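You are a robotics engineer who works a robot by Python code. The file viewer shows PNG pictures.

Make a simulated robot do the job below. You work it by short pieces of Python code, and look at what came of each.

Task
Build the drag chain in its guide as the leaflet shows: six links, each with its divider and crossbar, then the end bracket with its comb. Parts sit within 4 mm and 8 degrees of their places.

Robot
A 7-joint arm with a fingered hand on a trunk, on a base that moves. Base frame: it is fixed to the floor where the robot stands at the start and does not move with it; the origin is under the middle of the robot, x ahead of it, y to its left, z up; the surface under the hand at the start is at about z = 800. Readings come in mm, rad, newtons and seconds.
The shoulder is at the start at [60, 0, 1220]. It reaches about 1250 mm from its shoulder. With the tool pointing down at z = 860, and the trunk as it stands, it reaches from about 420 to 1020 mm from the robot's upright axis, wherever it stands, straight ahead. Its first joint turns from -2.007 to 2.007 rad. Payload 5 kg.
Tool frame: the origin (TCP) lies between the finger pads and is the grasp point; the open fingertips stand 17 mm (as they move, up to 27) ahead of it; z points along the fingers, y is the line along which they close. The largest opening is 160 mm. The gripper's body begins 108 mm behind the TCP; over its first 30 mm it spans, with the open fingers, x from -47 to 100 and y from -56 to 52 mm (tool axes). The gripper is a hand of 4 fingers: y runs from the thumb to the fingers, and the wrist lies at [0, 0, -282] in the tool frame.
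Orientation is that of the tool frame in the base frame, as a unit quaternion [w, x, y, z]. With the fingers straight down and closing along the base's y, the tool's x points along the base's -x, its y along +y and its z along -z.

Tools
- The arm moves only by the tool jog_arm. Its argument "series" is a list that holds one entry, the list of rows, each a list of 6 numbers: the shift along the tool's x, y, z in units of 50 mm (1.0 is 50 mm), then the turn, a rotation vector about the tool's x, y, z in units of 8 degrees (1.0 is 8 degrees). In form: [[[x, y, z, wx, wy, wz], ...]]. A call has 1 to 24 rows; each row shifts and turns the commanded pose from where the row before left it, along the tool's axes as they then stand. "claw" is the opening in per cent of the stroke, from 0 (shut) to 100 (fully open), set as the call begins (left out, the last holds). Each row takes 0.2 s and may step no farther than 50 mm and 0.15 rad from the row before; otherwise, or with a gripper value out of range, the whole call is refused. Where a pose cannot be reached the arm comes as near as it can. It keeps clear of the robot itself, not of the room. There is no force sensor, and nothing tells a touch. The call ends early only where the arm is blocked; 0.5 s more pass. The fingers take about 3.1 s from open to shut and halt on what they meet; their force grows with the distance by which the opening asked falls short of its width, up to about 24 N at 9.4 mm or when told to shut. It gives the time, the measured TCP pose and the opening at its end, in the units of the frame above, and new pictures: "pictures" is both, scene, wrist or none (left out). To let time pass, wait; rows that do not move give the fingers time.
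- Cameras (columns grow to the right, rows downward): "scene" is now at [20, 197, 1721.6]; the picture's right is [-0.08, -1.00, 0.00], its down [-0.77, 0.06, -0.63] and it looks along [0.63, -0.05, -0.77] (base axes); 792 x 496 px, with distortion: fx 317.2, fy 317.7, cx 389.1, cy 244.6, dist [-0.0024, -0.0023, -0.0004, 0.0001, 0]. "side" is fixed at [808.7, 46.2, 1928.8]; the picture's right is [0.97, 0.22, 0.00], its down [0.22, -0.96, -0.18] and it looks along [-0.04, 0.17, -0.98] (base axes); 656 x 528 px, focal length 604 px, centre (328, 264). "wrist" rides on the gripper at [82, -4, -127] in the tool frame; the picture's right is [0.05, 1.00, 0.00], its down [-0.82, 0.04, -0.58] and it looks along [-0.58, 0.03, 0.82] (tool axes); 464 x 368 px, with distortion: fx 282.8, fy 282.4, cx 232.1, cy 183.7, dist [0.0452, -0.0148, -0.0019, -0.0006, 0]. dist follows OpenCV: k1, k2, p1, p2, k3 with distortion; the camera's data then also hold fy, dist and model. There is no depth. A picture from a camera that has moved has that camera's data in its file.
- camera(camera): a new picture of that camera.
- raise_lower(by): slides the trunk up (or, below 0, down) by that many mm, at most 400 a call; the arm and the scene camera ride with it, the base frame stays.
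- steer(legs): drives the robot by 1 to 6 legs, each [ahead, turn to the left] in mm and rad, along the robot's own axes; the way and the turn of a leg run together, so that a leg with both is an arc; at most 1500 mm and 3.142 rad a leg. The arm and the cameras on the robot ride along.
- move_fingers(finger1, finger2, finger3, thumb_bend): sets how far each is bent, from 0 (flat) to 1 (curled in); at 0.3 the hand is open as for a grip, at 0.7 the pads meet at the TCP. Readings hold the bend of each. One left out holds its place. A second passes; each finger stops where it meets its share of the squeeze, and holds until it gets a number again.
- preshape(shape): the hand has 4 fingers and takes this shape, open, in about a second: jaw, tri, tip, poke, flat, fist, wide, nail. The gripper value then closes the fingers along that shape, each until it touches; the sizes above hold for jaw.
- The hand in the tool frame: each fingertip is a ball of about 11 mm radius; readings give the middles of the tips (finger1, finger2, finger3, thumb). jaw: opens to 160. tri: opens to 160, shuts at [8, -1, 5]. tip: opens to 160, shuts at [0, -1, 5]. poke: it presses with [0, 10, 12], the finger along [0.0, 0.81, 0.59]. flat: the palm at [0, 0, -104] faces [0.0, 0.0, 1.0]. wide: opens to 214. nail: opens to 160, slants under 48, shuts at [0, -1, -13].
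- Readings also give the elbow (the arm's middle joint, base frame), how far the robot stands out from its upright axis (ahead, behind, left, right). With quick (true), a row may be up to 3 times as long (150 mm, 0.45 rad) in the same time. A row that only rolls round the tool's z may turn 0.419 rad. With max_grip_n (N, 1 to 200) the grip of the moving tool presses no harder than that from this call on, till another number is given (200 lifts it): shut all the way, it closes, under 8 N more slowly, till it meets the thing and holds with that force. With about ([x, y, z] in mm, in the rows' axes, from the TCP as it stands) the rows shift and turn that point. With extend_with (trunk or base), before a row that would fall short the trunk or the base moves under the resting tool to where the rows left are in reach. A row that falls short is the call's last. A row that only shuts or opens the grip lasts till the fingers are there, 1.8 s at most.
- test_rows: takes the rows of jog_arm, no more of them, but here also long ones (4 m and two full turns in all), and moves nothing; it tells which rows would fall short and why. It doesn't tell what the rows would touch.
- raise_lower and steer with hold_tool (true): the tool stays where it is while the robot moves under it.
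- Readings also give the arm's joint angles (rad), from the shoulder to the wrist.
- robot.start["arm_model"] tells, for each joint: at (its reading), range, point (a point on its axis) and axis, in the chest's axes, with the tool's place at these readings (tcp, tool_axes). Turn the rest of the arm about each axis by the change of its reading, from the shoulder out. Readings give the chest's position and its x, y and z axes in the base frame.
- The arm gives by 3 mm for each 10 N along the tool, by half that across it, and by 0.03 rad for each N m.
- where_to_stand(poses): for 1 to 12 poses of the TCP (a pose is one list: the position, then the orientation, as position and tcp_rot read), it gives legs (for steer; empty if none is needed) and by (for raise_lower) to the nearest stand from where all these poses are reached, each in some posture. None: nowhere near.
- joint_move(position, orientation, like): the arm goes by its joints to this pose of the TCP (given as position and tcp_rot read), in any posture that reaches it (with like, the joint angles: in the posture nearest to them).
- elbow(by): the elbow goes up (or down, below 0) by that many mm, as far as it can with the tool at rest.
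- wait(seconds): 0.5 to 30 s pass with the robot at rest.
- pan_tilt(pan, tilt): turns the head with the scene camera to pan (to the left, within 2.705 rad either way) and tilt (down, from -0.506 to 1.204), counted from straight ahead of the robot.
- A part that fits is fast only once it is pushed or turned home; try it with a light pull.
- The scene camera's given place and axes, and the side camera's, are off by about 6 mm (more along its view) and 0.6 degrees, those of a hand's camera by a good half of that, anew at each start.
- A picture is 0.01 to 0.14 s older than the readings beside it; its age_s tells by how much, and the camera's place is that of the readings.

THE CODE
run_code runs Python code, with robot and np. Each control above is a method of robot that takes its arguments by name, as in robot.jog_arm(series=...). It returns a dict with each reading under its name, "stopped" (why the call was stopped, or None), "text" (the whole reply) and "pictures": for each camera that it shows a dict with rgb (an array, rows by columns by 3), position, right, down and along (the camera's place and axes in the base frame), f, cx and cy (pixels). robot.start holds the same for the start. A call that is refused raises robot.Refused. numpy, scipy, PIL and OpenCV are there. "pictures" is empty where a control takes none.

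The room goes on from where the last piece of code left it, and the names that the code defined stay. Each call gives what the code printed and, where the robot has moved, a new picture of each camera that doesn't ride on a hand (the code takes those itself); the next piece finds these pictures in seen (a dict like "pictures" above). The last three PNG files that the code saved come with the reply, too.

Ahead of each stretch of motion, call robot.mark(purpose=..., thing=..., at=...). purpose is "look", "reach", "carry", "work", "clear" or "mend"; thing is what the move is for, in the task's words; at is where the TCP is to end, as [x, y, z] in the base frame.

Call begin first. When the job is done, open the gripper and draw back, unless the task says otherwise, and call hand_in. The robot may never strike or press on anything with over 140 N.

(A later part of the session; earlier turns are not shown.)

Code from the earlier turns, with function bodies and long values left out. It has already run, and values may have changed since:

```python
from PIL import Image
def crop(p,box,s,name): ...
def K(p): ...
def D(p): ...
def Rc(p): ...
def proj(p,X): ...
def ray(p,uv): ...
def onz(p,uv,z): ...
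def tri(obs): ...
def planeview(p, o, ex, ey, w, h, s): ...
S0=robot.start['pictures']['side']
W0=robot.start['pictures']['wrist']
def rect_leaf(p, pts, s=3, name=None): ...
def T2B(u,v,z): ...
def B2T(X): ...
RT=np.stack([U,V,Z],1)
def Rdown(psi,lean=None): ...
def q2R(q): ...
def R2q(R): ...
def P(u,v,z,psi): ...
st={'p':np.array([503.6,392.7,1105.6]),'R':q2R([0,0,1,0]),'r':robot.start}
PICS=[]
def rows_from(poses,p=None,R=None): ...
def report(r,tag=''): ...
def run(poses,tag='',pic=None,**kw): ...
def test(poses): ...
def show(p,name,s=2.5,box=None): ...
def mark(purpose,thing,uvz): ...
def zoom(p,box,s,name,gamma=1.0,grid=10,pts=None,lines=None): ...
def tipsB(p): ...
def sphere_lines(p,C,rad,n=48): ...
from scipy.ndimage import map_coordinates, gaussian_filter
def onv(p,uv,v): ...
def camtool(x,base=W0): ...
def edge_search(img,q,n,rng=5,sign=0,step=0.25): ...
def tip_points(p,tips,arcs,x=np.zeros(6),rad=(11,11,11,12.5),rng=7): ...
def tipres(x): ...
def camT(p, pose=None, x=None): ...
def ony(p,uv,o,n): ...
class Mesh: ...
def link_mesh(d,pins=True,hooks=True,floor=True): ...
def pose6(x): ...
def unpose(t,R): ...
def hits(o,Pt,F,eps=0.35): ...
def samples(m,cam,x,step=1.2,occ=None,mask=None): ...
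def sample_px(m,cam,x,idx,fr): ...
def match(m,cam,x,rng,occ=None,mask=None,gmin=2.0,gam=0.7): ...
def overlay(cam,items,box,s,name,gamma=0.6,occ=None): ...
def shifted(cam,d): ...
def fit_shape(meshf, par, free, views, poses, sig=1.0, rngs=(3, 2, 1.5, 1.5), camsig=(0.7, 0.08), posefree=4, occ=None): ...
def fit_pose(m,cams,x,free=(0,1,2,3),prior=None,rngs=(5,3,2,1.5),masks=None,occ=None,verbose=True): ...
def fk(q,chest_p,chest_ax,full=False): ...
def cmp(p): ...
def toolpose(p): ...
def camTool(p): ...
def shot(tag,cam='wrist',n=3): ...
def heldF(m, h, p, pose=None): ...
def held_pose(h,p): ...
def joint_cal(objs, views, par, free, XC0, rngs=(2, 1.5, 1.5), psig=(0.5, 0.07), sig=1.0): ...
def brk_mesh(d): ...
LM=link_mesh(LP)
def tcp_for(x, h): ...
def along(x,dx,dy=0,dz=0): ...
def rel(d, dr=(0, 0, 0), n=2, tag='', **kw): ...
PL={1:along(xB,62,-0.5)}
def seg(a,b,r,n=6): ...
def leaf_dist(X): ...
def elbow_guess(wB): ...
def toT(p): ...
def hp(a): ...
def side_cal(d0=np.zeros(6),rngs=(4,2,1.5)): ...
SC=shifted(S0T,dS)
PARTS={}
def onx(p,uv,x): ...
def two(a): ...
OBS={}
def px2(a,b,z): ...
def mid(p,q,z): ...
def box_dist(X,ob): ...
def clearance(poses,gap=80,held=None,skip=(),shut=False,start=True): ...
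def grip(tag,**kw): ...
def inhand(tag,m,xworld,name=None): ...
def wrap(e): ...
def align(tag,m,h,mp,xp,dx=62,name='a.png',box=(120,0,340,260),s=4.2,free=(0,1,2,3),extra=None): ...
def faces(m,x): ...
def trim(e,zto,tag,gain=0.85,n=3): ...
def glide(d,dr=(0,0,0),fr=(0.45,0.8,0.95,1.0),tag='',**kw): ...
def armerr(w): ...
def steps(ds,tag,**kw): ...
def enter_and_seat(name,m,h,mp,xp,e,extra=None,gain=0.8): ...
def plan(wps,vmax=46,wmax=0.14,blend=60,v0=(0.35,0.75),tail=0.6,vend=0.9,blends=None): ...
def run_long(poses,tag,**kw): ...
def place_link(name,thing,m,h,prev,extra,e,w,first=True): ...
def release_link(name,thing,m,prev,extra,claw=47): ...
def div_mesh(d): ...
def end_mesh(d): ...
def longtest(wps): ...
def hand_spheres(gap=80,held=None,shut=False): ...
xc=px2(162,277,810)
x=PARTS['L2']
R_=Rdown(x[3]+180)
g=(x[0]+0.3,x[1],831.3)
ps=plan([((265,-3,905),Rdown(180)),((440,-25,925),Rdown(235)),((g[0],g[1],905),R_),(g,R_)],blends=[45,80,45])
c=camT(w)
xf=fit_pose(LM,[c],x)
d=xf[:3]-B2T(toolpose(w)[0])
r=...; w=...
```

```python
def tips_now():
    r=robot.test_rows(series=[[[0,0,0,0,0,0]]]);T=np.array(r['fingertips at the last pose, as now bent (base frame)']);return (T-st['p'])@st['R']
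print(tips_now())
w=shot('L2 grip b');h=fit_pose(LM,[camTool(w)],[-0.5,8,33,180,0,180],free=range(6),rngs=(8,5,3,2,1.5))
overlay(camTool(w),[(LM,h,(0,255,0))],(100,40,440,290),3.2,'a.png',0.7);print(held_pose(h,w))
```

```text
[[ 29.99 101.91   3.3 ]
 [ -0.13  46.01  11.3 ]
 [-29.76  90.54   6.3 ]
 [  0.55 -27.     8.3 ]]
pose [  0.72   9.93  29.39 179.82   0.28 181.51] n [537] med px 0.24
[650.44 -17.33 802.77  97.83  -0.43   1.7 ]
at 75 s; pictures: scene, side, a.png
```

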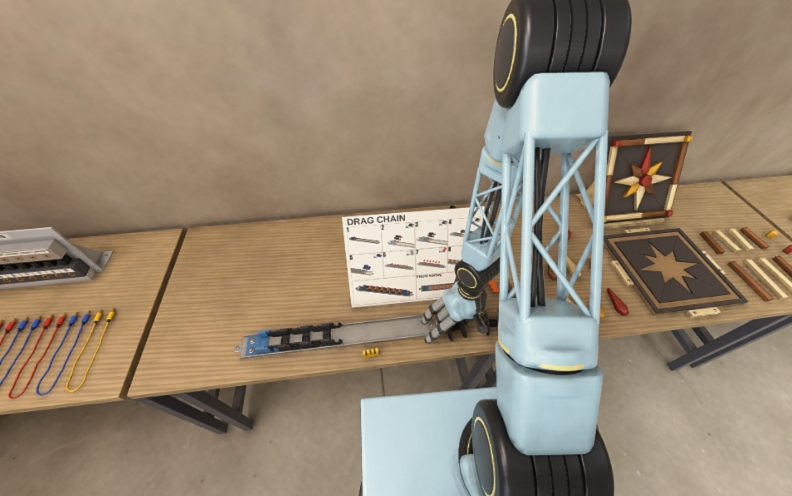

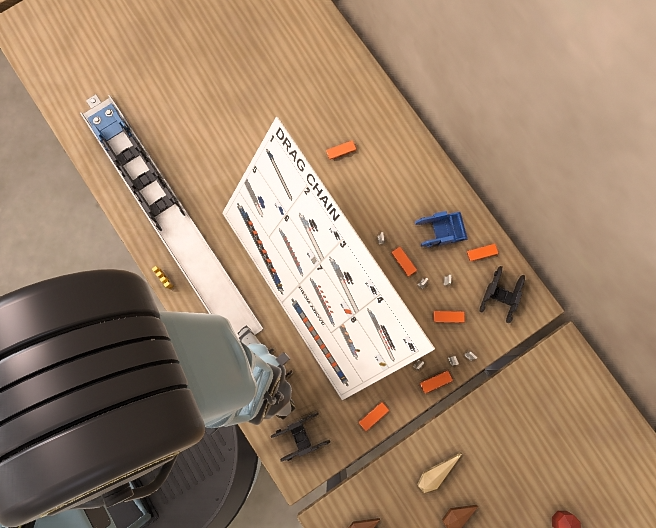

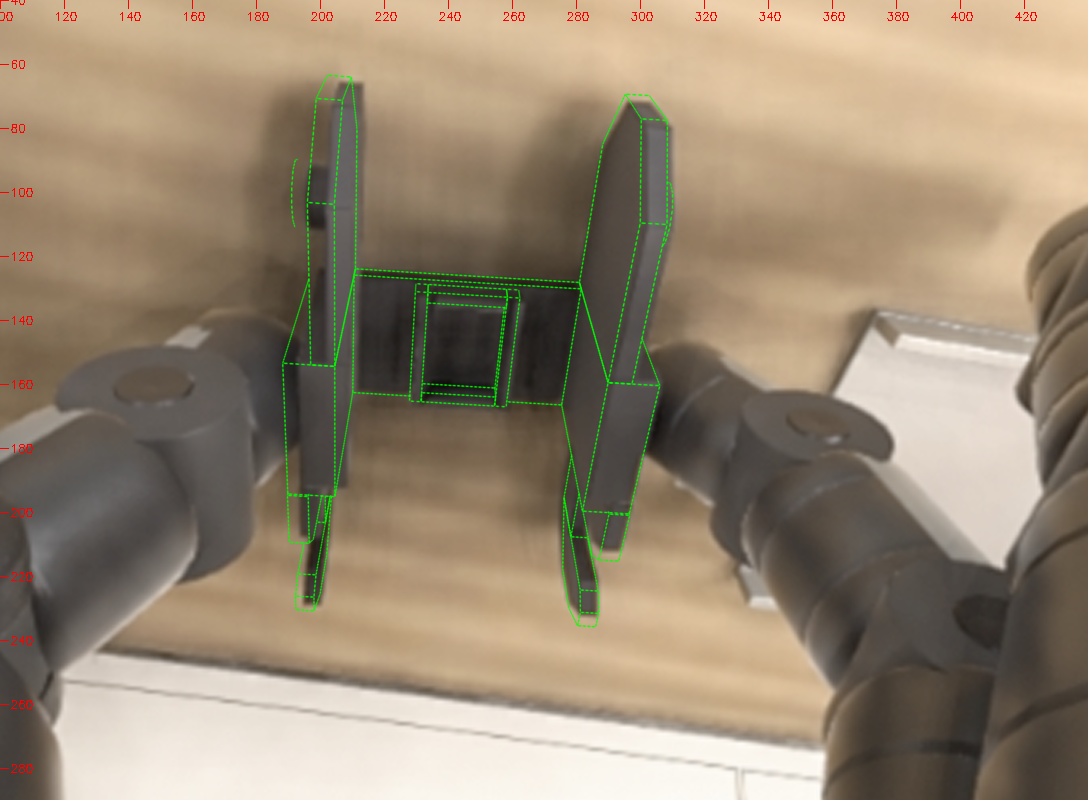

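```python
def score(m,cam,x,occ=None,mask=None):
    idx,fr=samples(m,cam,x,occ=occ,mask=mask)
    if len(idx)<10: return 0
    q=sample_px(m,cam,x,idx,fr);q2=sample_px(m,cam,x,idx,fr+0.01);tg=q2-q;tg/=np.linalg.norm(tg,axis=1)[:,None]+1e-12;n=np.c_[-tg[:,1],tg[:,0]]
    img=cam.get('img')
    if img is None: img=cam['img']=(cam['rgb']/255.)**0.7*255
    f=lambda X:np.stack([map_coordinates(img[...,k],[X[:,1],X[:,0]],order=1,mode='nearest') for k in range(3)],-1)
    gmag=np.linalg.norm(f(q+0.7*n)-f(q-0.7*n),axis=1);return float((np.sqrt(gmag)*m.W[idx]).sum()/m.W[idx].sum())
def fit_multi(m,cam,x,spread,n=14,free=range(6),seed=0,occ=None,prior=None,mask=None,rngs=(5,3,2,1.5)):
    rs=np.random.RandomState(seed);best=None;x=np.array(x,float)
    for i in range(n):
        x0=x+(rs.randn(6)*np.array(spread) if i else 0);y=fit_pose(m,[cam],x0,free=free,verbose=False,occ=occ,prior=prior,masks=[mask],rngs=rngs);s=score(m,cam,y,occ,mask)
        if best is None or s>best[0]: best=(s,y)
    print('best',best[1],'score %.2f'%best[0]);return best[1]
h=fit_multi(LM,camTool(w),[-0.5,9,33,180,0,180],[1.5,1.5,2,1,1,2])
overlay(camTool(w),[(LM,h,(0,255,0))],(100,40,440,290),3.2,'a.png',0.7);print(held_pose(h,w))
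```

```text
best [ -1.08  10.51  33.42 180.71   0.24 179.38] score 5.18
[649.61 -15.62 798.75  96.95  -0.39  -0.43]
at 75 s; pictures: a.png
```

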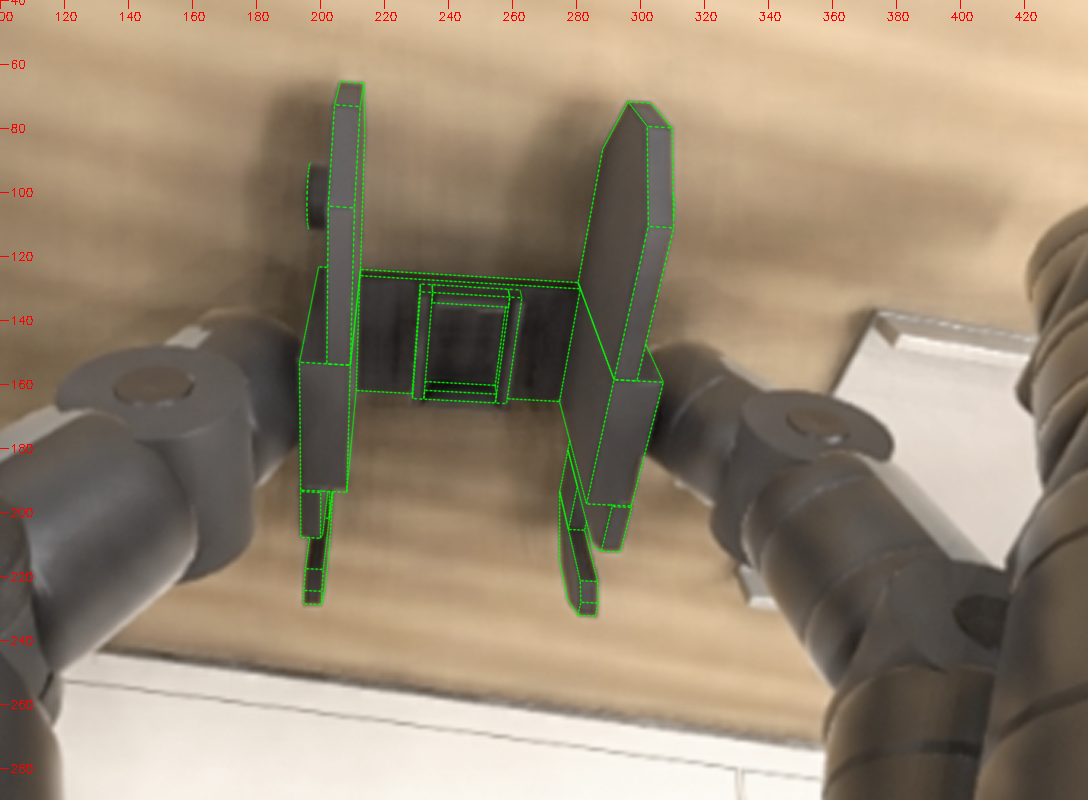

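```python
r=robot.move_fingers(finger1=0.45,finger3=0.45);report(r,'tuck');print(r['fingertips'],r['bend'])
w=shot('L2 tuck');h2=fit_pose(LM,[camTool(w)],h,free=range(6));show(w,'a.png',2);print(tips_now())
```

```text
[tuck] t=76.4 at [660.78 -15.3  831.5 ] err [-0.06 -1.76  0.2 ] ang [0.08 0.22 0.07] gap 107.0 stopped None
[[30.1, 89.3, 6.9], [-0.1, 44.7, 10.9], [-29.1, 76.2, 7.6], [-0.6, -29.5, 7.7]] [0.3, 0.52, 0.37, 0.66]
pose [ -1.01  10.37  33.38 180.68  -0.05 179.51] n [917] med px 0.20
[[ 29.64  91.1    7.3 ]
 [ -0.13  46.01  11.3 ]
 [-29.65  76.94   8.3 ]
 [  0.55 -27.     8.3 ]]
at 76 s; pictures: scene, side, a.png
```

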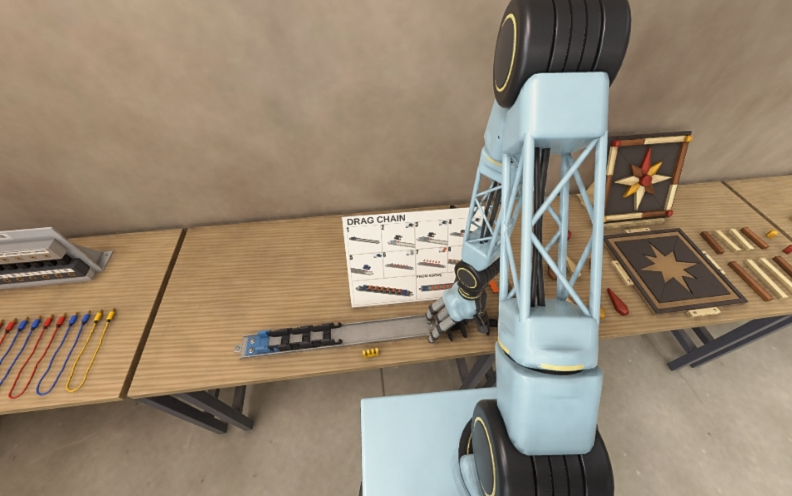

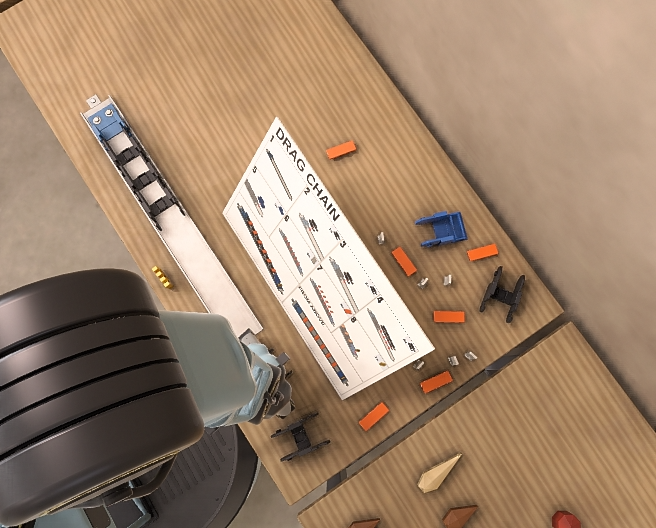

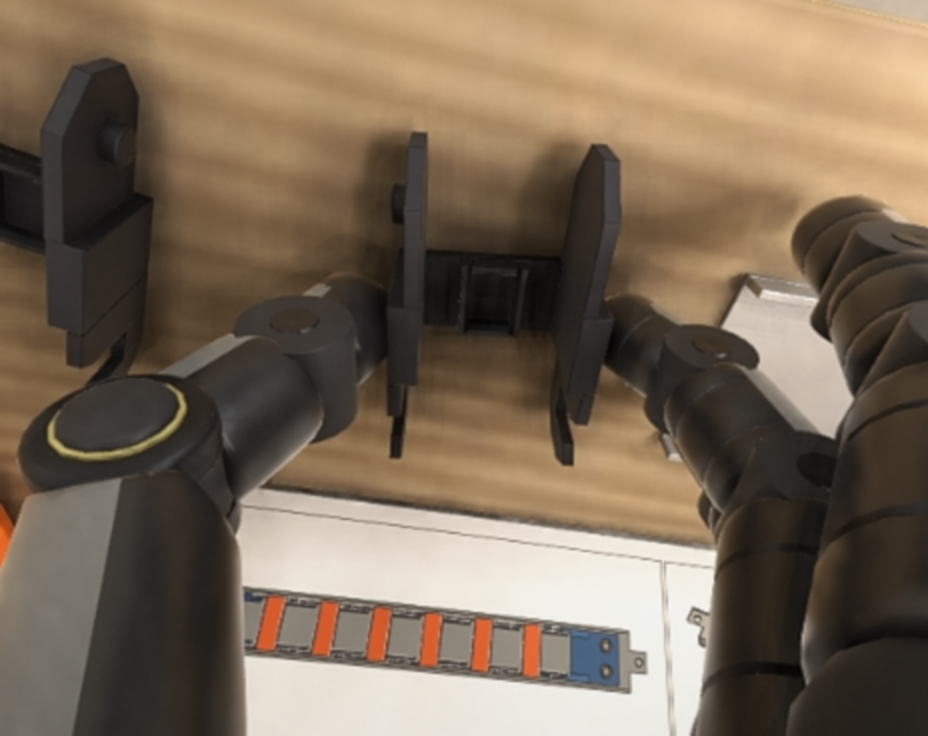

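```python
def hand_spheres(gap=80,held=None,shut=False):
    g=gap/2;S=[]
    S+=seg((0,0,-150),(0,0,-282),56,6)+seg((50,0,-170),(84,-4,-135),22,3)
    tj=(0,-(0.4*gap+24.5),-20);t2=(0,-(0.17*gap+55),-58);fj=(0,0.38*gap+35,-15);f2=(0,0.2*gap+53,-55)
    S+=seg((0,-g-12.5,4),tj,13,4)+seg(tj,t2,15,4)+seg(t2,(0,-40,-135),18,5)
    S+=seg((0,g+10.5,6),fj,11,4)+seg(fj,f2,12,4)+seg(f2,(0,45,-108),14,4)
    for x,k in((30,0),(-30,2)):
        if st.get('tuck'):
            y=st['r']['fingertips'][k][1];S+=seg((x,y,7),(x,0.6*y+36,-17),11,4)+seg((x,0.6*y+36,-17),(x,0.3*y+54,-57),12,4)+seg((x,0.3*y+54,-57),(x,45,-108),14,4)
        else:
            S+=seg((x,124,-14),(x,45,-108),11.5,12)
            if shut: S+=seg((x,92,5),(x,80,-55),11.5,6)
    if held=='link' or held is True: S+=[np.r_[x,y,14,17] for x in(-32,0,32) for y in(-14,14)]
    return np.array(S)
st['tuck']=True;h=h2;del OBS['L2']
def target_next(prev):
    t=along(prev,31);t[3]=np.clip(-(t[1]+2.6)*0.5,-0.5,0.5);return along(t,31)
tgt=target_next(PL[3]);tg=tcp_for(along(tgt,0,0,36),h);print(tgt,tg[0])
g=B2T(st['p'])
ps=plan([((g[0],g[1],895),st['R']),((tg[0][0]+25,tg[0][1],900),tg[1]),tg],blends=[45,35])
print(len(ps),clearance(ps,gap=52,held=True),test(ps[:24]))
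print(clearance([(T2B(*(tg[0]-[0,0,36])),tg[1])],gap=75,start=False))
mark('carry','link 4',tg[0]-[0,0,36])
r=run_long(ps,'L2 carry');print(r['joint angles'])
w,h,e,xb,xl=align('L2 over',LM,h,LM,PL[3],extra=faces(LM,PL[2]));print(armerr(w))
```

```text
[328.9   -1.9  803.    -0.48   0.     0.  ] [327.89 -12.56 872.28]
19 {'leaflet': (42.7, 19, [-30.0, 76.0, 7.0]), 'table': (0.3, 0, [-32.0, -14.0, 14.0]), 'forearm': (185.3, 0, None), 'chain': (2.3, 19, [32.0, -14.0, 14.0])} every row is in reach
fingertips at the last pose, as now bent (base frame): [[499.0, 318.0, 866.0], [490.0, 264.0, 862.0], [533.0, 266.0, 865.0], [440.0, 211.0, 864.0]]
{'leaflet': (24.9, 0, [-30.0, 76.0, 7.0]), 'table': (18.9, 0, [0.0, -50.0, 4.0]), 'forearm': (189.8, 0, None), 'chain': (2.7, 0, [0.0, 48.0, 6.0]), 'comb': (24.3, 0, [0.0, -50.0, 4.0])}
[L2 carry] t=80.4 at [326.86 -13.02 872.9 ] err [-1.03 -0.47  0.62] ang [0.19 0.2  0.09] gap 106.5 stopped None
[-0.771, 0.632, -0.106, 2.323, 0.309, 0.187, 0.335]
pose [ -1.2   10.51  34.17 180.59   0.03 179.93] n [892] med px 0.21
pose [265.4   -2.3  808.06   0.44   0.     0.  ] n [307] med px 0.27
part - place [ 0.32  0.1  30.18 -0.8   0.08  0.6 ]
[-1.26 -0.07  0.01]
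at 80 s; pictures: scene, side, a.png
```

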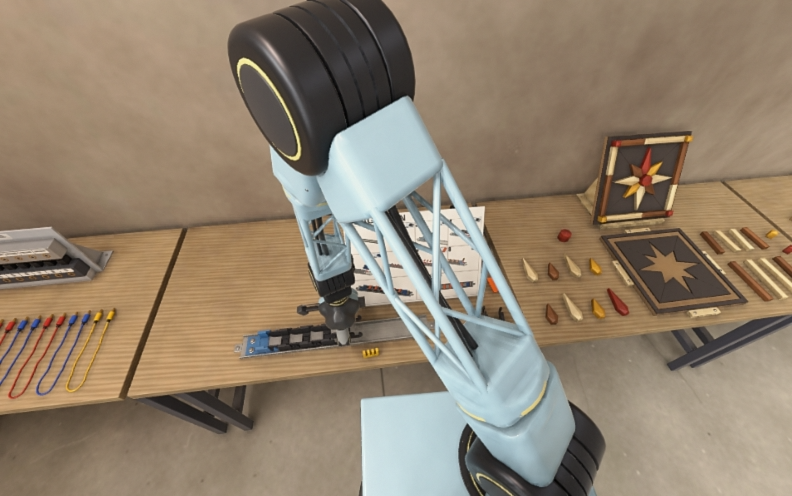

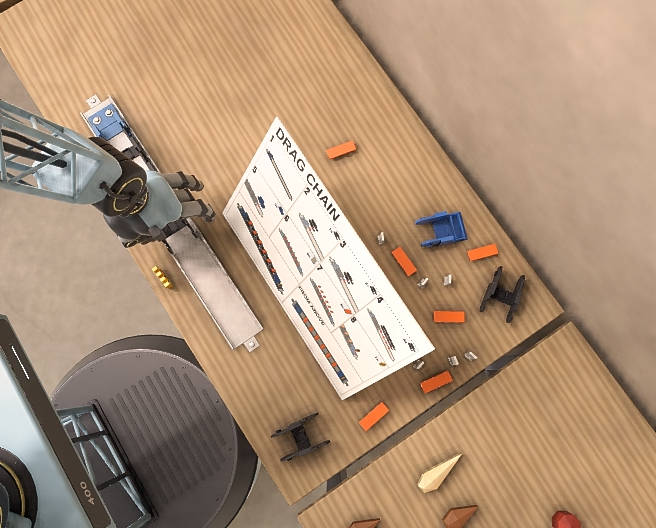

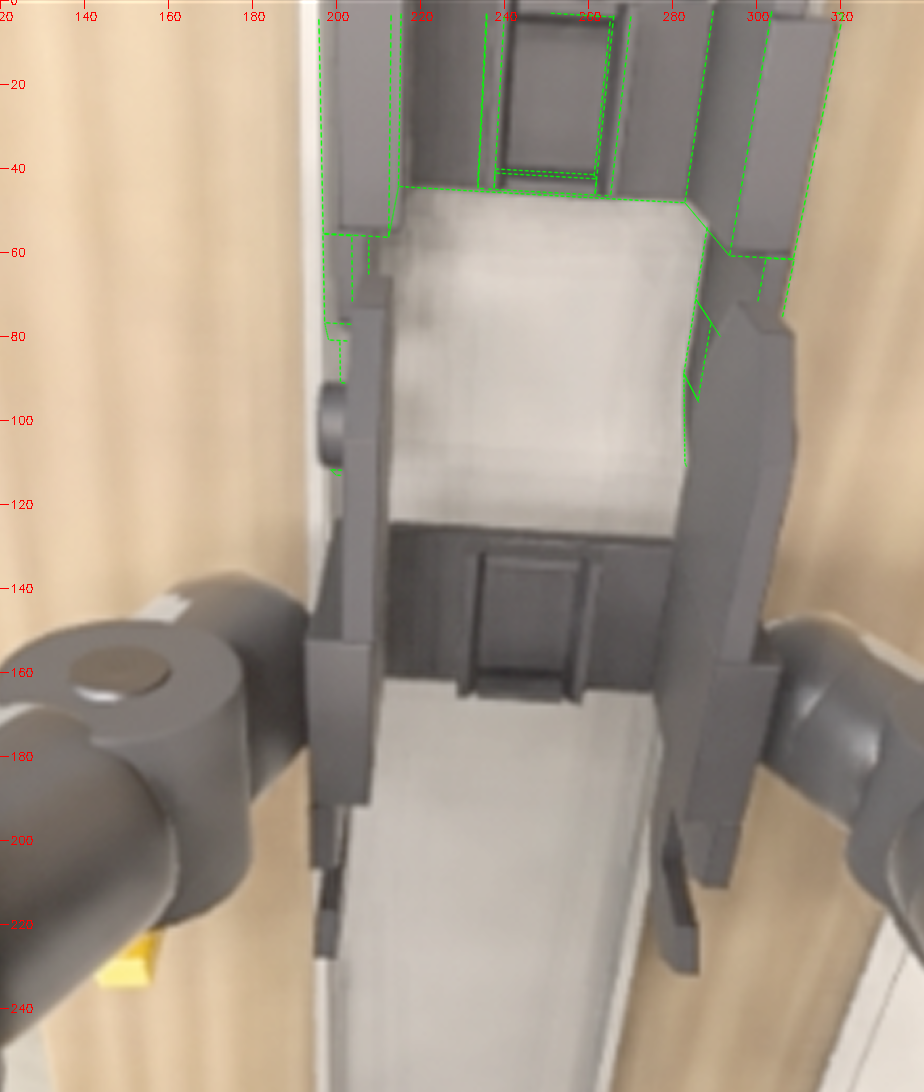

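```python
def align(tag,m,h,mp,xp,dx=62,name='a.png',box=(120,0,340,260),s=4.2,extra=None,w=None):
    w=w or shot(tag);h=fit_pose(m,[camTool(w)],h,free=range(6),rngs=(3,2,1.5));occ=heldF(m,h,w);c=camT(w)
    if extra is not None: occ=np.vstack([occ,extra])
    best=None
    for dv in(0,-0.9,0.9):
        x0=np.array(xp,float);x0[1]+=dv
        y=fit_pose(mp,[c],x0,occ=occ,free=(0,1),rngs=(2.5,1.5),verbose=False);y=fit_pose(mp,[c],y,occ=occ,free=(0,1,2,3),prior=[3,3,0.3,0.1,1,1],rngs=(1.5,1.2),verbose=False)
        sc=score(mp,c,y,occ)
        if best is None or sc>best[0]: best=(sc,y)
    xb=best[1];xl=held_pose(h,w);e=wrap(xl-along(xb,dx));print('prev',xb,'part - place',e)
    overlay(c,[(mp,xb,(0,255,0))],box,s,name,0.6,occ=occ);return w,h,e,xb,xl
w,h,e,xb,xl=align('L2 over',LM,h,LM,PL[3],extra=faces(LM,PL[2]),w=w)
```

```text
pose [ -1.2   10.51  34.17 180.59   0.04 179.93] n [892] med px 0.20
prev [266.16  -1.06 803.2    0.36   0.     0.  ] part - place [-0.44 -1.05 35.04 -0.72  0.07  0.59]
at 80 s; pictures: a.png
```

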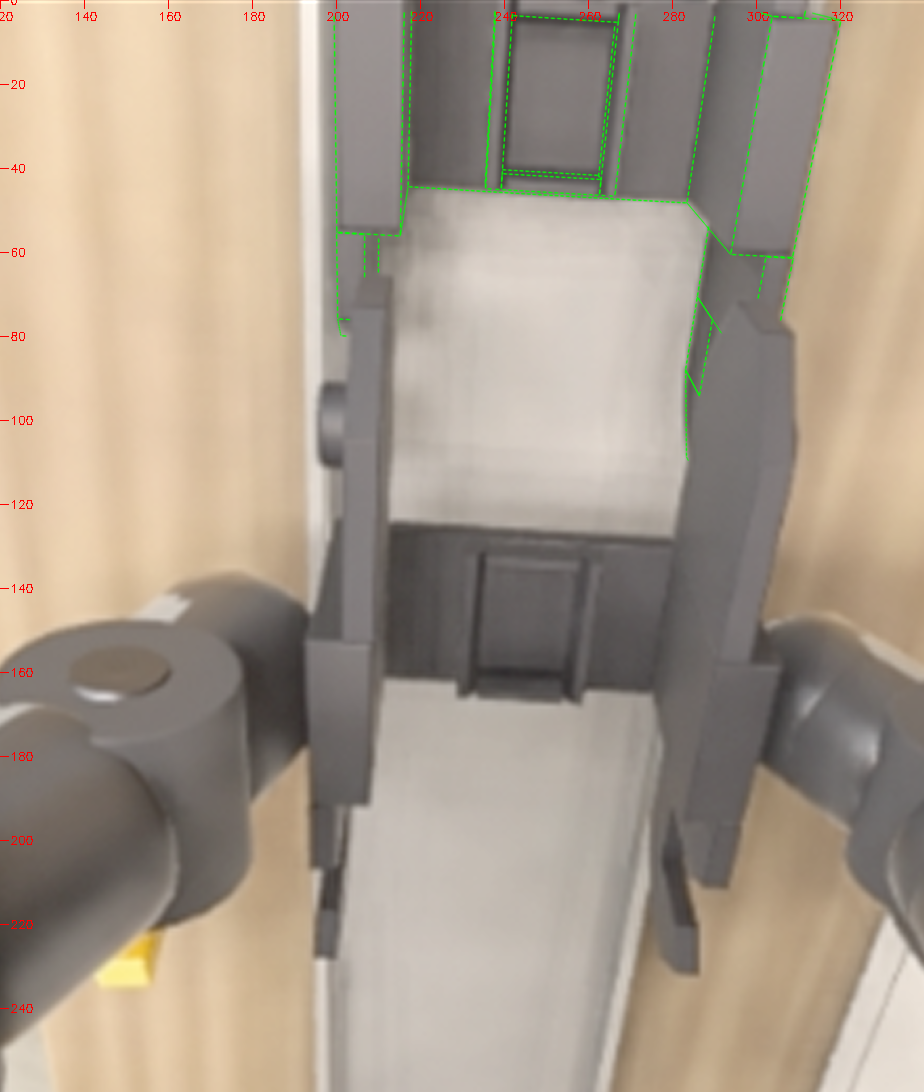

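```python
def place_link(name,thing,m,h,prev,extra,e,w,first=True):
    ae=armerr(w) if first else np.zeros(3)
    for it in range(3):
        yp=e[1]-31*np.radians(e[3])
        if it>0 and abs(yp)<0.8 and abs(e[0])<1.8: break
        k=0.5 if it==0 else 0
        glide((-(e[0]-k*ae[0])*0.9,-(yp-k*ae[1])*0.85,min(0,33.4-e[2])),dr=(0,0,-(e[3]-np.clip(e[3],-0.7,0.7))),tag=name+' trim')
        w,h,e,xb,xl=align(name+' trim',m,h,LM,prev,extra=extra);print('arm',armerr(w))
    else:
        yp=e[1]-31*np.radians(e[3])
        if abs(yp)>0.8: return False,h,e
    mark('work',thing,B2T(st['p'])-[0,0,e[2]])
    return enter_and_seat(name,m,h,LM,prev,e,extra=extra)
ok,h,e=place_link('L2','link 4',LM,h,PL[3],faces(LM,PL[2]),e,w);print(ok)
```

```text
[L2 trim] t=81.4 at [326.82 -12.1  870.4 ] err [-0.9  -0.07 -0.24] ang [0.3  0.24 0.07] gap 106.5 stopped None
pose [ -1.2   10.5   34.18 180.57   0.05 179.91] n [887] med px 0.21
prev [266.53  -1.54 802.98   0.3    0.     0.  ] part - place [-0.72  0.05 33.12 -0.62  0.08  0.69]
arm [-0.99 -0.11 -0.51]
[L2 enter] t=82.7 at [326.99 -13.45 860.3 ] err [-1.31 -1.11 -0.23] ang [0.19 0.2  0.07] gap 106.5 stopped None
pose [ -1.25  10.53  34.29 180.56   0.1  179.96] n [900] med px 0.18
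prev [266.33  -1.93 803.03   0.24   0.     0.  ] part - place [-0.04 -0.59 22.79 -0.5   0.02  0.59]
[L2 seat] t=84.6 at [326.46 -12.16 836.  ] err [-1.86  0.18  0.77] ang [0.15 0.31 0.07] gap 106.1 stopped None
pose [ -1.61  10.47  34.27 180.42   0.55 179.6 ] n [883] med px 0.19
prev [266.25  -1.37 802.96   0.06   0.     0.  ] part - place [-0.08 -0.01 -0.83 -0.24 -0.37  0.25]
True
at 85 s; pictures: scene, side, a.png
```

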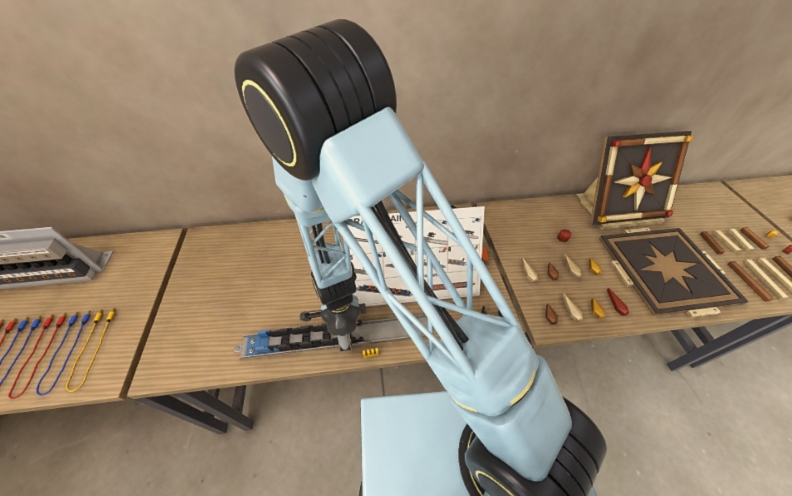

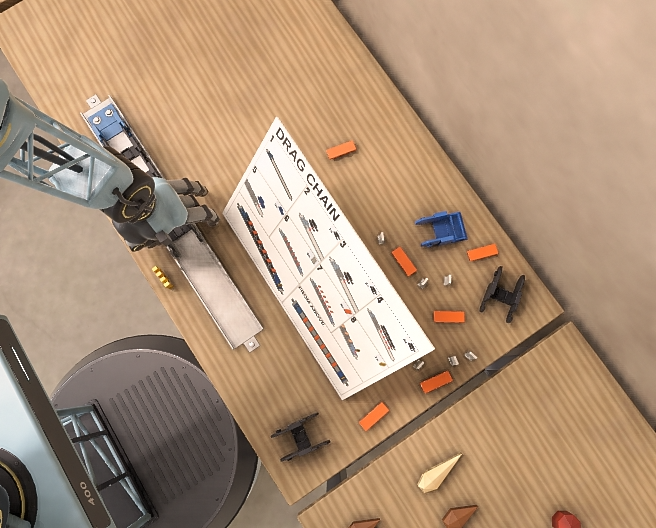

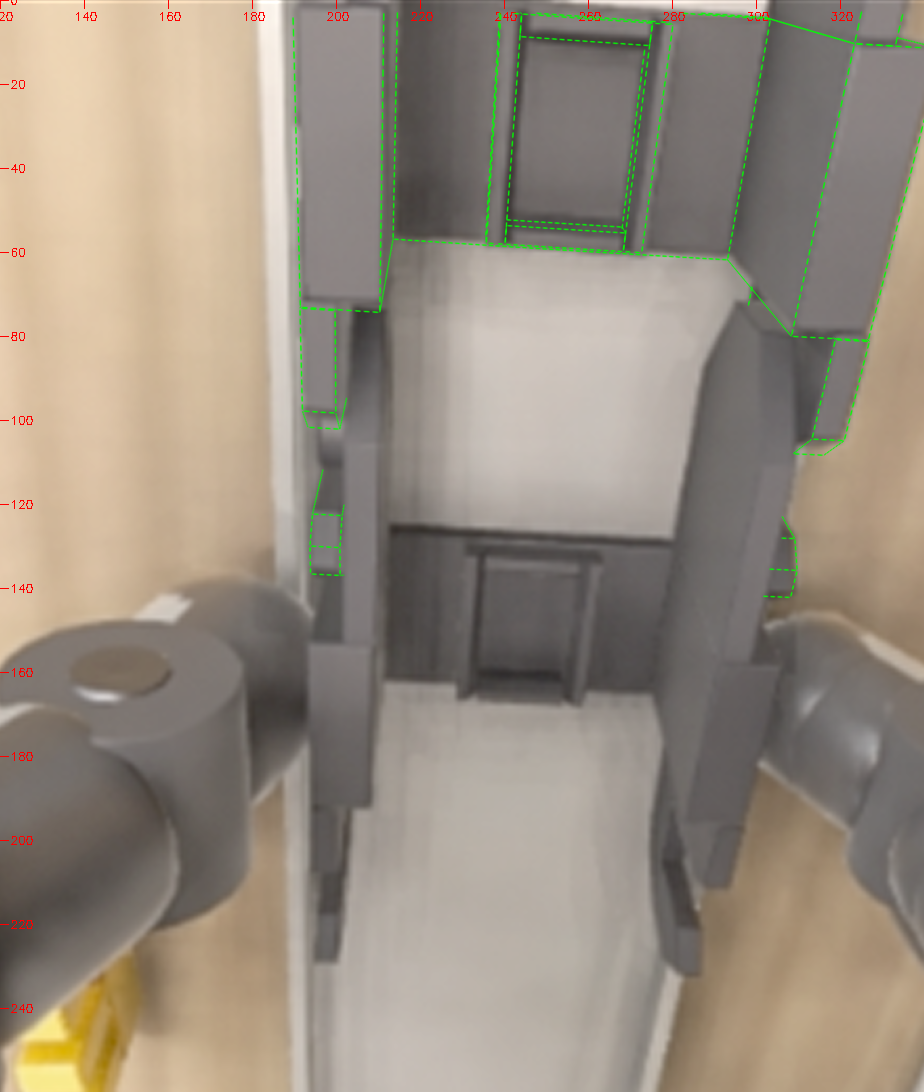

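```python
def release_manual(name,thing,m,prev,extra,f2=0.46,th=0.54):
    mark('clear',thing,B2T(st['p'])+[0,0,60])
    r=robot.move_fingers(finger2=f2,thumb_bend=th);report(r,name+' open');print(r['fingertips'],r['bend'])
    w=shot(name+' open');c=camT(w)
    x2=fit_pose(m,[c],along(prev,62),free=(0,1),occ=faces(LM,prev),rngs=(3,2),verbose=False);x2=fit_pose(m,[c],x2,occ=faces(LM,prev),rngs=(1.5,1.2))
    oc=np.vstack([faces(m,x2),extra]);x1=fit_pose(LM,[c],prev,free=(0,1),occ=oc,rngs=(2.5,1.5),verbose=False);x1=fit_pose(LM,[c],x1,occ=oc,prior=[3,3,0.3,0.1,1,1],rngs=(1.5,1.2))
    print('rel',x2-along(x1,62));overlay(c,[(m,x2,(0,255,0))],(0,0,464,368),2.2,'b.png',0.8,occ=faces(LM,x1));return x2,x1
x4,x3=release_manual('L2','link 4',LM,PL[3],faces(LM,PL[2]))
```

```text
[L2 open] t=85.8 at [327.01 -12.74 836.1 ] err [-1.32 -0.41  0.87] ang [0.34 0.14 0.07] gap 108.5 stopped None
[[30.5, 74.7, 7.9], [0.8, 59.0, 7.3], [-30.0, 59.5, 6.0], [0.4, -46.2, 5.0]] [0.38, 0.46, 0.45, 0.54]
pose [328.22  -1.65 802.32  -0.08   0.     0.  ] n [664] med px 0.19
pose [266.44  -1.66 802.98   0.17   0.     0.  ] n [265] med px 0.17
rel [-0.22 -0.17 -0.66 -0.25  0.    0.  ]
at 86 s; pictures: scene, side, b.png
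```

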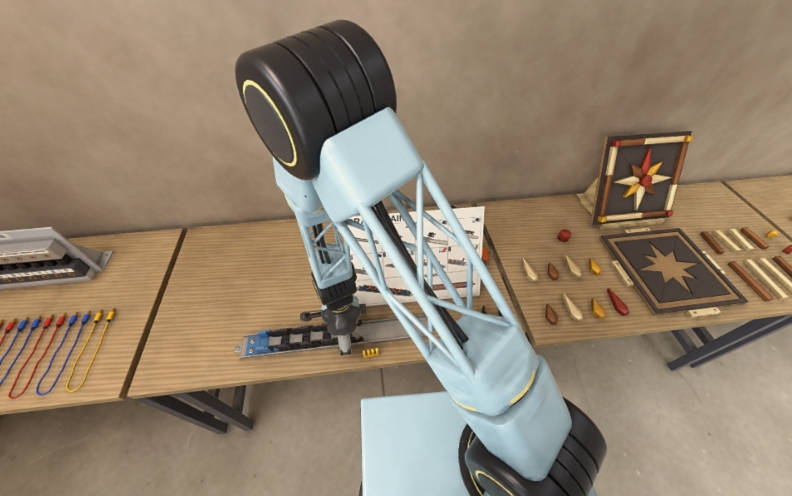

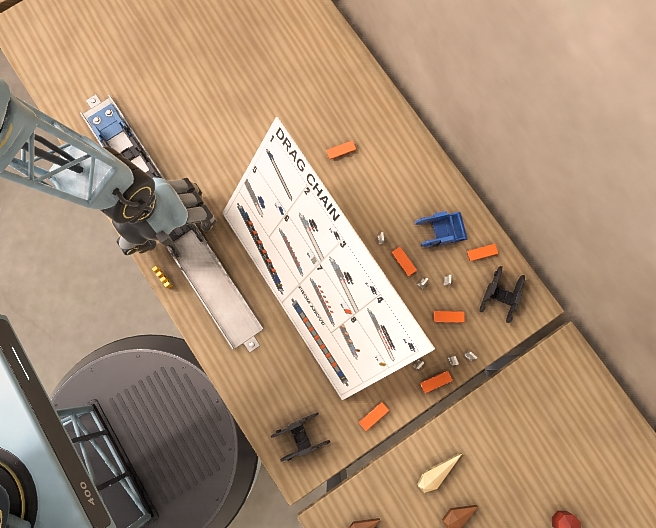

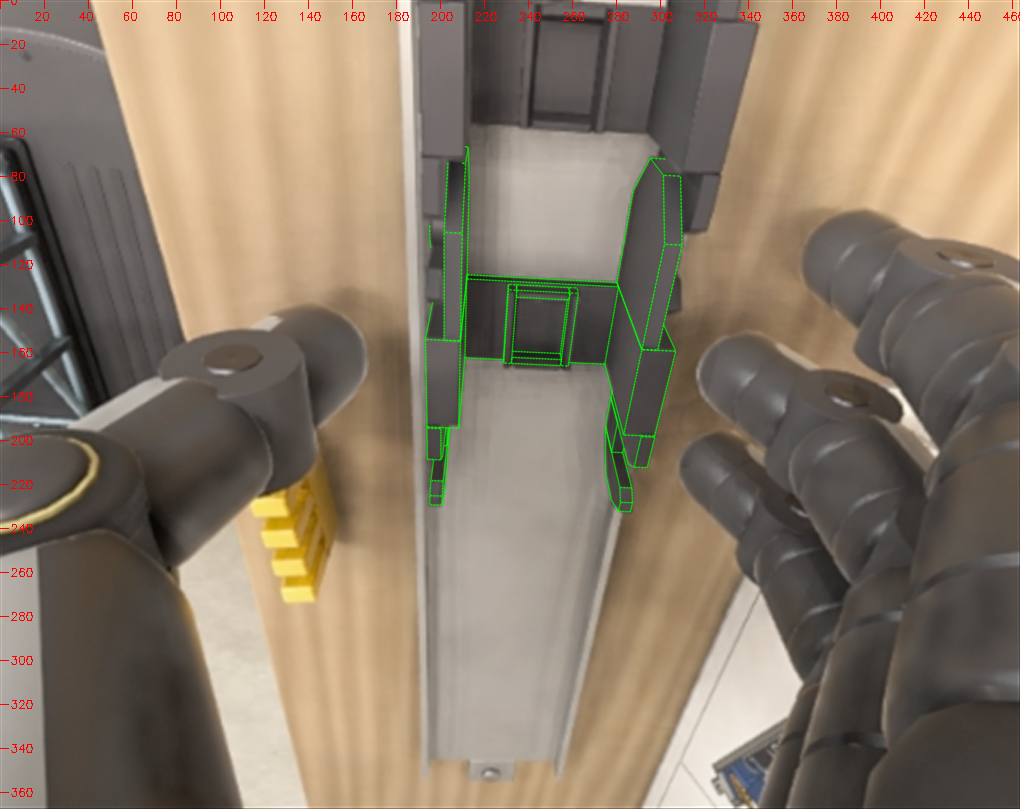

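```python
PL[4]=np.array([328.5,-1.7,802.9,-0.08,0,0]);PL[3]=np.array([266.5,-1.6,803.0,0.25,0,0])
def pic(tag): return [p for p in PICS if p['tag']==tag][-1]
wA,wB,wC=pic('L2 open'),pic('L4 open'),pic('L1 to guide')
i1=zoom(wA,(100,200,165,285),7,None,0.9);i2=zoom(wB,(100,250,165,335),7,None,0.9);i3=zoom(wC,(110,280,175,365),7,None,0.9)
i4=zoom(pic('before drive'),(150,0,215,60),7,None,0.9);i5=zoom(W0,(0,0,65,60),7,None,0.9);i6=zoom(S0,(130,247,195,307),7,None,0.9)
Image.fromarray(np.vstack([np.hstack([i1,i2,i3]),np.hstack([i4,i5,i6])])).save('a.png')
```

```text
at 86 s; pictures: a.png
```

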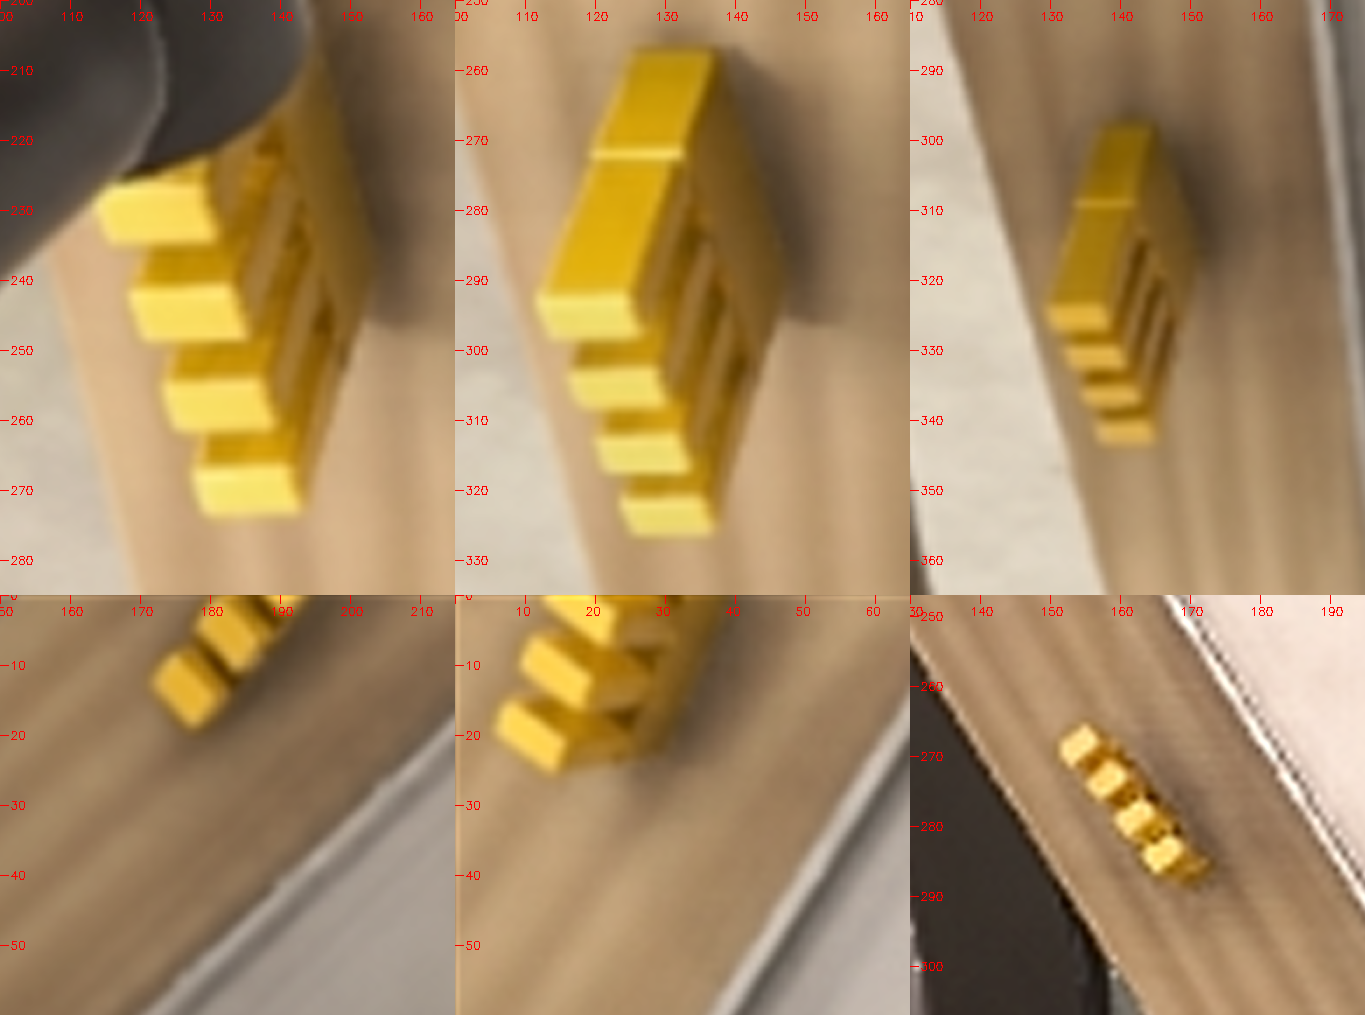

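```python
cA,cB,cC=camT(wA),camT(wB),camT(wC)
a,_=tri([(cA,(121,226.3)),(cB,(118.3,291.7)),(cC,(133.5,323))]);b,_=tri([(cA,(136.3,273.7)),(cB,(131,326.7)),(cC,(141,343.5)),(camT(W0),(10,22.3))]);print(a,b,np.linalg.norm(a-b))
print(onz(cB,[(125.5,256.8),(137,256.8)],800))
CP=dict(l=22,t=5,b=12,h=30,tw=3.5,tp=12,tt=5)
def comb_mesh(d):
    m=Mesh();m.box(-d['l'],d['l'],-d['t'],d['t'],0,d['b'],w=0.7)
    for k in(-1.5,-0.5,0.5,1.5): m.box(k*d['tp']-d['tw'],k*d['tp']+d['tw'],-d['tt'],d['tt'],d['b'],d['h'])
    return m.done()
CP['h']=(a[2]+b[2])/2-799.8;CP['tp']=(np.linalg.norm(a-b)-7)/3;CP['l']=np.linalg.norm(a-b)/2+1
xC=np.r_[(a+b)[:2]/2,799.8,np.degrees(np.arctan2(*(b-a)[1::-1])),0,0]
CP,ps,dv=fit_shape(comb_mesh,CP,list(CP),[(cB,0,None),(cC,0,None),(camT(W0),0,None),(SC,0,None)],[xC],sig=1.5,rngs=(2.5,2,1.5));xC=ps[0];CM=comb_mesh(CP)
print({k:round(float(v),2) for k,v in CP.items()},xC,dv)
i1=overlay(cA,[(CM,xC,(0,0,255))],(100,200,165,285),7,None,0.9);i2=overlay(shifted(cB,dv[0]),[(CM,xC,(0,0,255))],(100,250,165,335),7,None,0.9);i3=overlay(shifted(cC,dv[1]),[(CM,xC,(0,0,255))],(110,280,175,365),7,None,0.9)
Image.fromarray(np.hstack([i1,i2,i3])).save('a.png')
```

```text
[371.02 -74.25 833.02] [412.11 -69.99 835.72] 41.39222836830132
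[[371.74 -79.13 800.  ]
 [371.24 -69.9  800.  ]]
{'l': 21.74, 't': 4.38, 'b': 9.38, 'h': 32.58, 'tw': 3.23, 'tp': 12.25, 'tt': 4.54} [390.97 -71.61 802.42   4.9    0.     0.  ] [[ 0.47 -0.44  0.17 -0.01 -0.01 -0.01]
 [-0.08  0.15 -0.13  0.02  0.04  0.03]
 [-0.12  0.29 -0.18  0.03  0.04  0.03]
 [-0.2  -0.04  0.13 -0.02  0.07 -0.06]]
at 86 s; pictures: a.png
```

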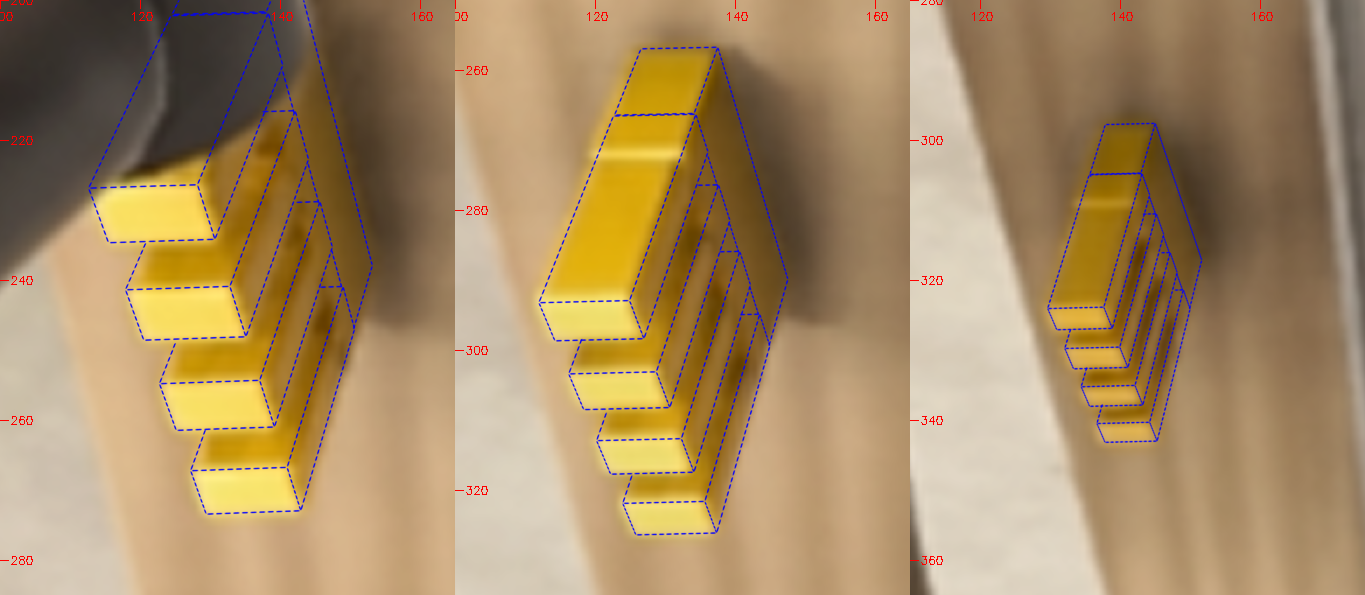

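```python
CP.update(l=22,t=4.7,tt=4.7,b=14.5,h=35,tw=3.2,tp=12.2);CM=comb_mesh(CP);xC=np.array([390.5,-72,799.8,4.9,0,0]);OBS['comb']=(xC,(22,4.7),35)
OBS['chain']=(np.array([200,-2.5,799.8,0,0,0]),(175,29),39)
def hand_spheres(gap=80,held=None,shut=False):
    S=seg((0,0,-150),(0,0,-282),56,6)+seg((50,0,-170),(84,-4,-135),22,3)
    yf,yt=(gap/2+10.5,-gap/2-12.5) if np.isscalar(gap) else gap
    gt=2*(-yt-12.5);gf=2*(yf-10.5)
    tj=(0,-(0.4*gt+24.5),-20);t2=(0,-(0.17*gt+55),-58);fj=(0,0.38*gf+35,-15);f2=(0,0.2*gf+53,-55)
    S+=seg((0,yt,4),tj,13,4)+seg(tj,t2,15,4)+seg(t2,(0,-40,-135),18,5)
    S+=seg((0,yf,6),fj,11,4)+seg(fj,f2,12,4)+seg(f2,(0,45,-108),14,4)
    for x,k in((30,0),(-30,2)):
        if st.get('tuck'):
            y=st['r']['fingertips'][k][1];S+=seg((x,y,7),(x,0.6*y+36,-17),11,4)+seg((x,0.6*y+36,-17),(x,0.3*y+54,-57),12,4)+seg((x,0.3*y+54,-57),(x,45,-108),14,4)
        else:
            S+=seg((x,124,-14),(x,45,-108),11.5,12)
            if shut: S+=seg((x,92,5),(x,80,-55),11.5,6)
    if held=='link' or held is True: S+=[np.r_[x,y+(yf+yt)/2,15,17] for x in(-32,0,32) for y in(-12,12)]
    return np.array(S)
def gapnow(): t=st['r']['fingertips'];return (t[1][1],t[3][1])
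def grasp_tcp(x,R,y=0,z=831.3,xo=0): 
    d=RT.T@R@np.array([xo,y,0]);return (x[0]-d[0],x[1]-d[1],z)
x=PARTS['L3'].copy();x[0]-=1.3;R_=Rdown(x[3]+180);g=grasp_tcp(x,R_,9,833.5);c0=B2T(st['p'])
ps=plan([((c0[0],c0[1],900),st['R']),((g[0],g[1],905),R_),(g,R_)],blends=[45,50])
print(len(ps),clearance(ps,gap=gapnow(),skip=['L3']),test(ps[:24]))
mark('reach','link 5',g)
r=run_long(ps,'L3 reach');print(r['joint angles'])
w=shot('L3 at');print(armerr(w));c=camT(w);xf=fit_pose(LM,[c],x);t,R=toolpose(w);d=R.T@(T2B(*xf[:3])-t);print('link in tool',d)
if abs(d[0])<4 and abs(d[1]-8)<6:
    r=robot.move_fingers(finger2=0.7,thumb_bend=0.72);report(r,'L3 grip');print(r['fingertips'],r['bend'])
    w=shot('L3 grip');yc=(r['fingertips'][1][1]+r['fingertips'][3][1])/2+2
    h=fit_multi(LM,camTool(w),[d[0],yc,d[2],180,0,180],[1,1.5,1.5,0.7,0.7,1],n=8);overlay(camTool(w),[(LM,h,(0,255,0))],(0,0,464,368),2.2,'a.png',0.7);print(held_pose(h,w))
```

```text
18 {'leaflet': (38.6, 0, [-30.0, 60.0, 7.0]), 'table': (15.5, 18, [30.0, 75.0, 7.0]), 'forearm': (189.0, 0, None), 'chain': (9.2, 0, [0.0, 59.0, 6.0])} every row is in reach
fingertips at the last pose, as now bent (base frame): [[719.0, -44.0, 826.0], [752.0, -38.0, 827.0], [776.0, -20.0, 828.0], [814.0, -123.0, 829.0]]
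[L3 reach] t=89.8 at [783.71 -20.55 833.7 ] err [-0.25 -0.32  0.2 ] ang [ 0.05 -0.16 -0.21] gap 95.5 stopped None
[0.431, 0.698, 0.007, 2.419, -0.22, 0.024, -1.63]
[-0.21 -0.25 -0.41]
pose [775.4  -18.11 799.62  78.84   0.     0.  ] n [953] med px 0.20
link in tool [-0.71  8.73 33.45]
[L3 grip] t=91.0 at [784.44 -19.72 834.5 ] err [0.48 0.5  1.  ] ang [ 0.05  0.1  -0.21] gap 67.2 stopped None
[[29.6, 60.9, 6.2], [0.1, 56.8, 8.9], [-30.0, 59.5, 6.0], [-0.1, -15.2, 5.0]] [0.45, 0.46, 0.45, 0.69]
best [ -0.55  21.01  33.21 180.16   0.34 176.68] score 5.01
[763.28 -16.06 801.1   79.02  -0.38  -3.19]
at 91 s; pictures: scene, side, a.png
```

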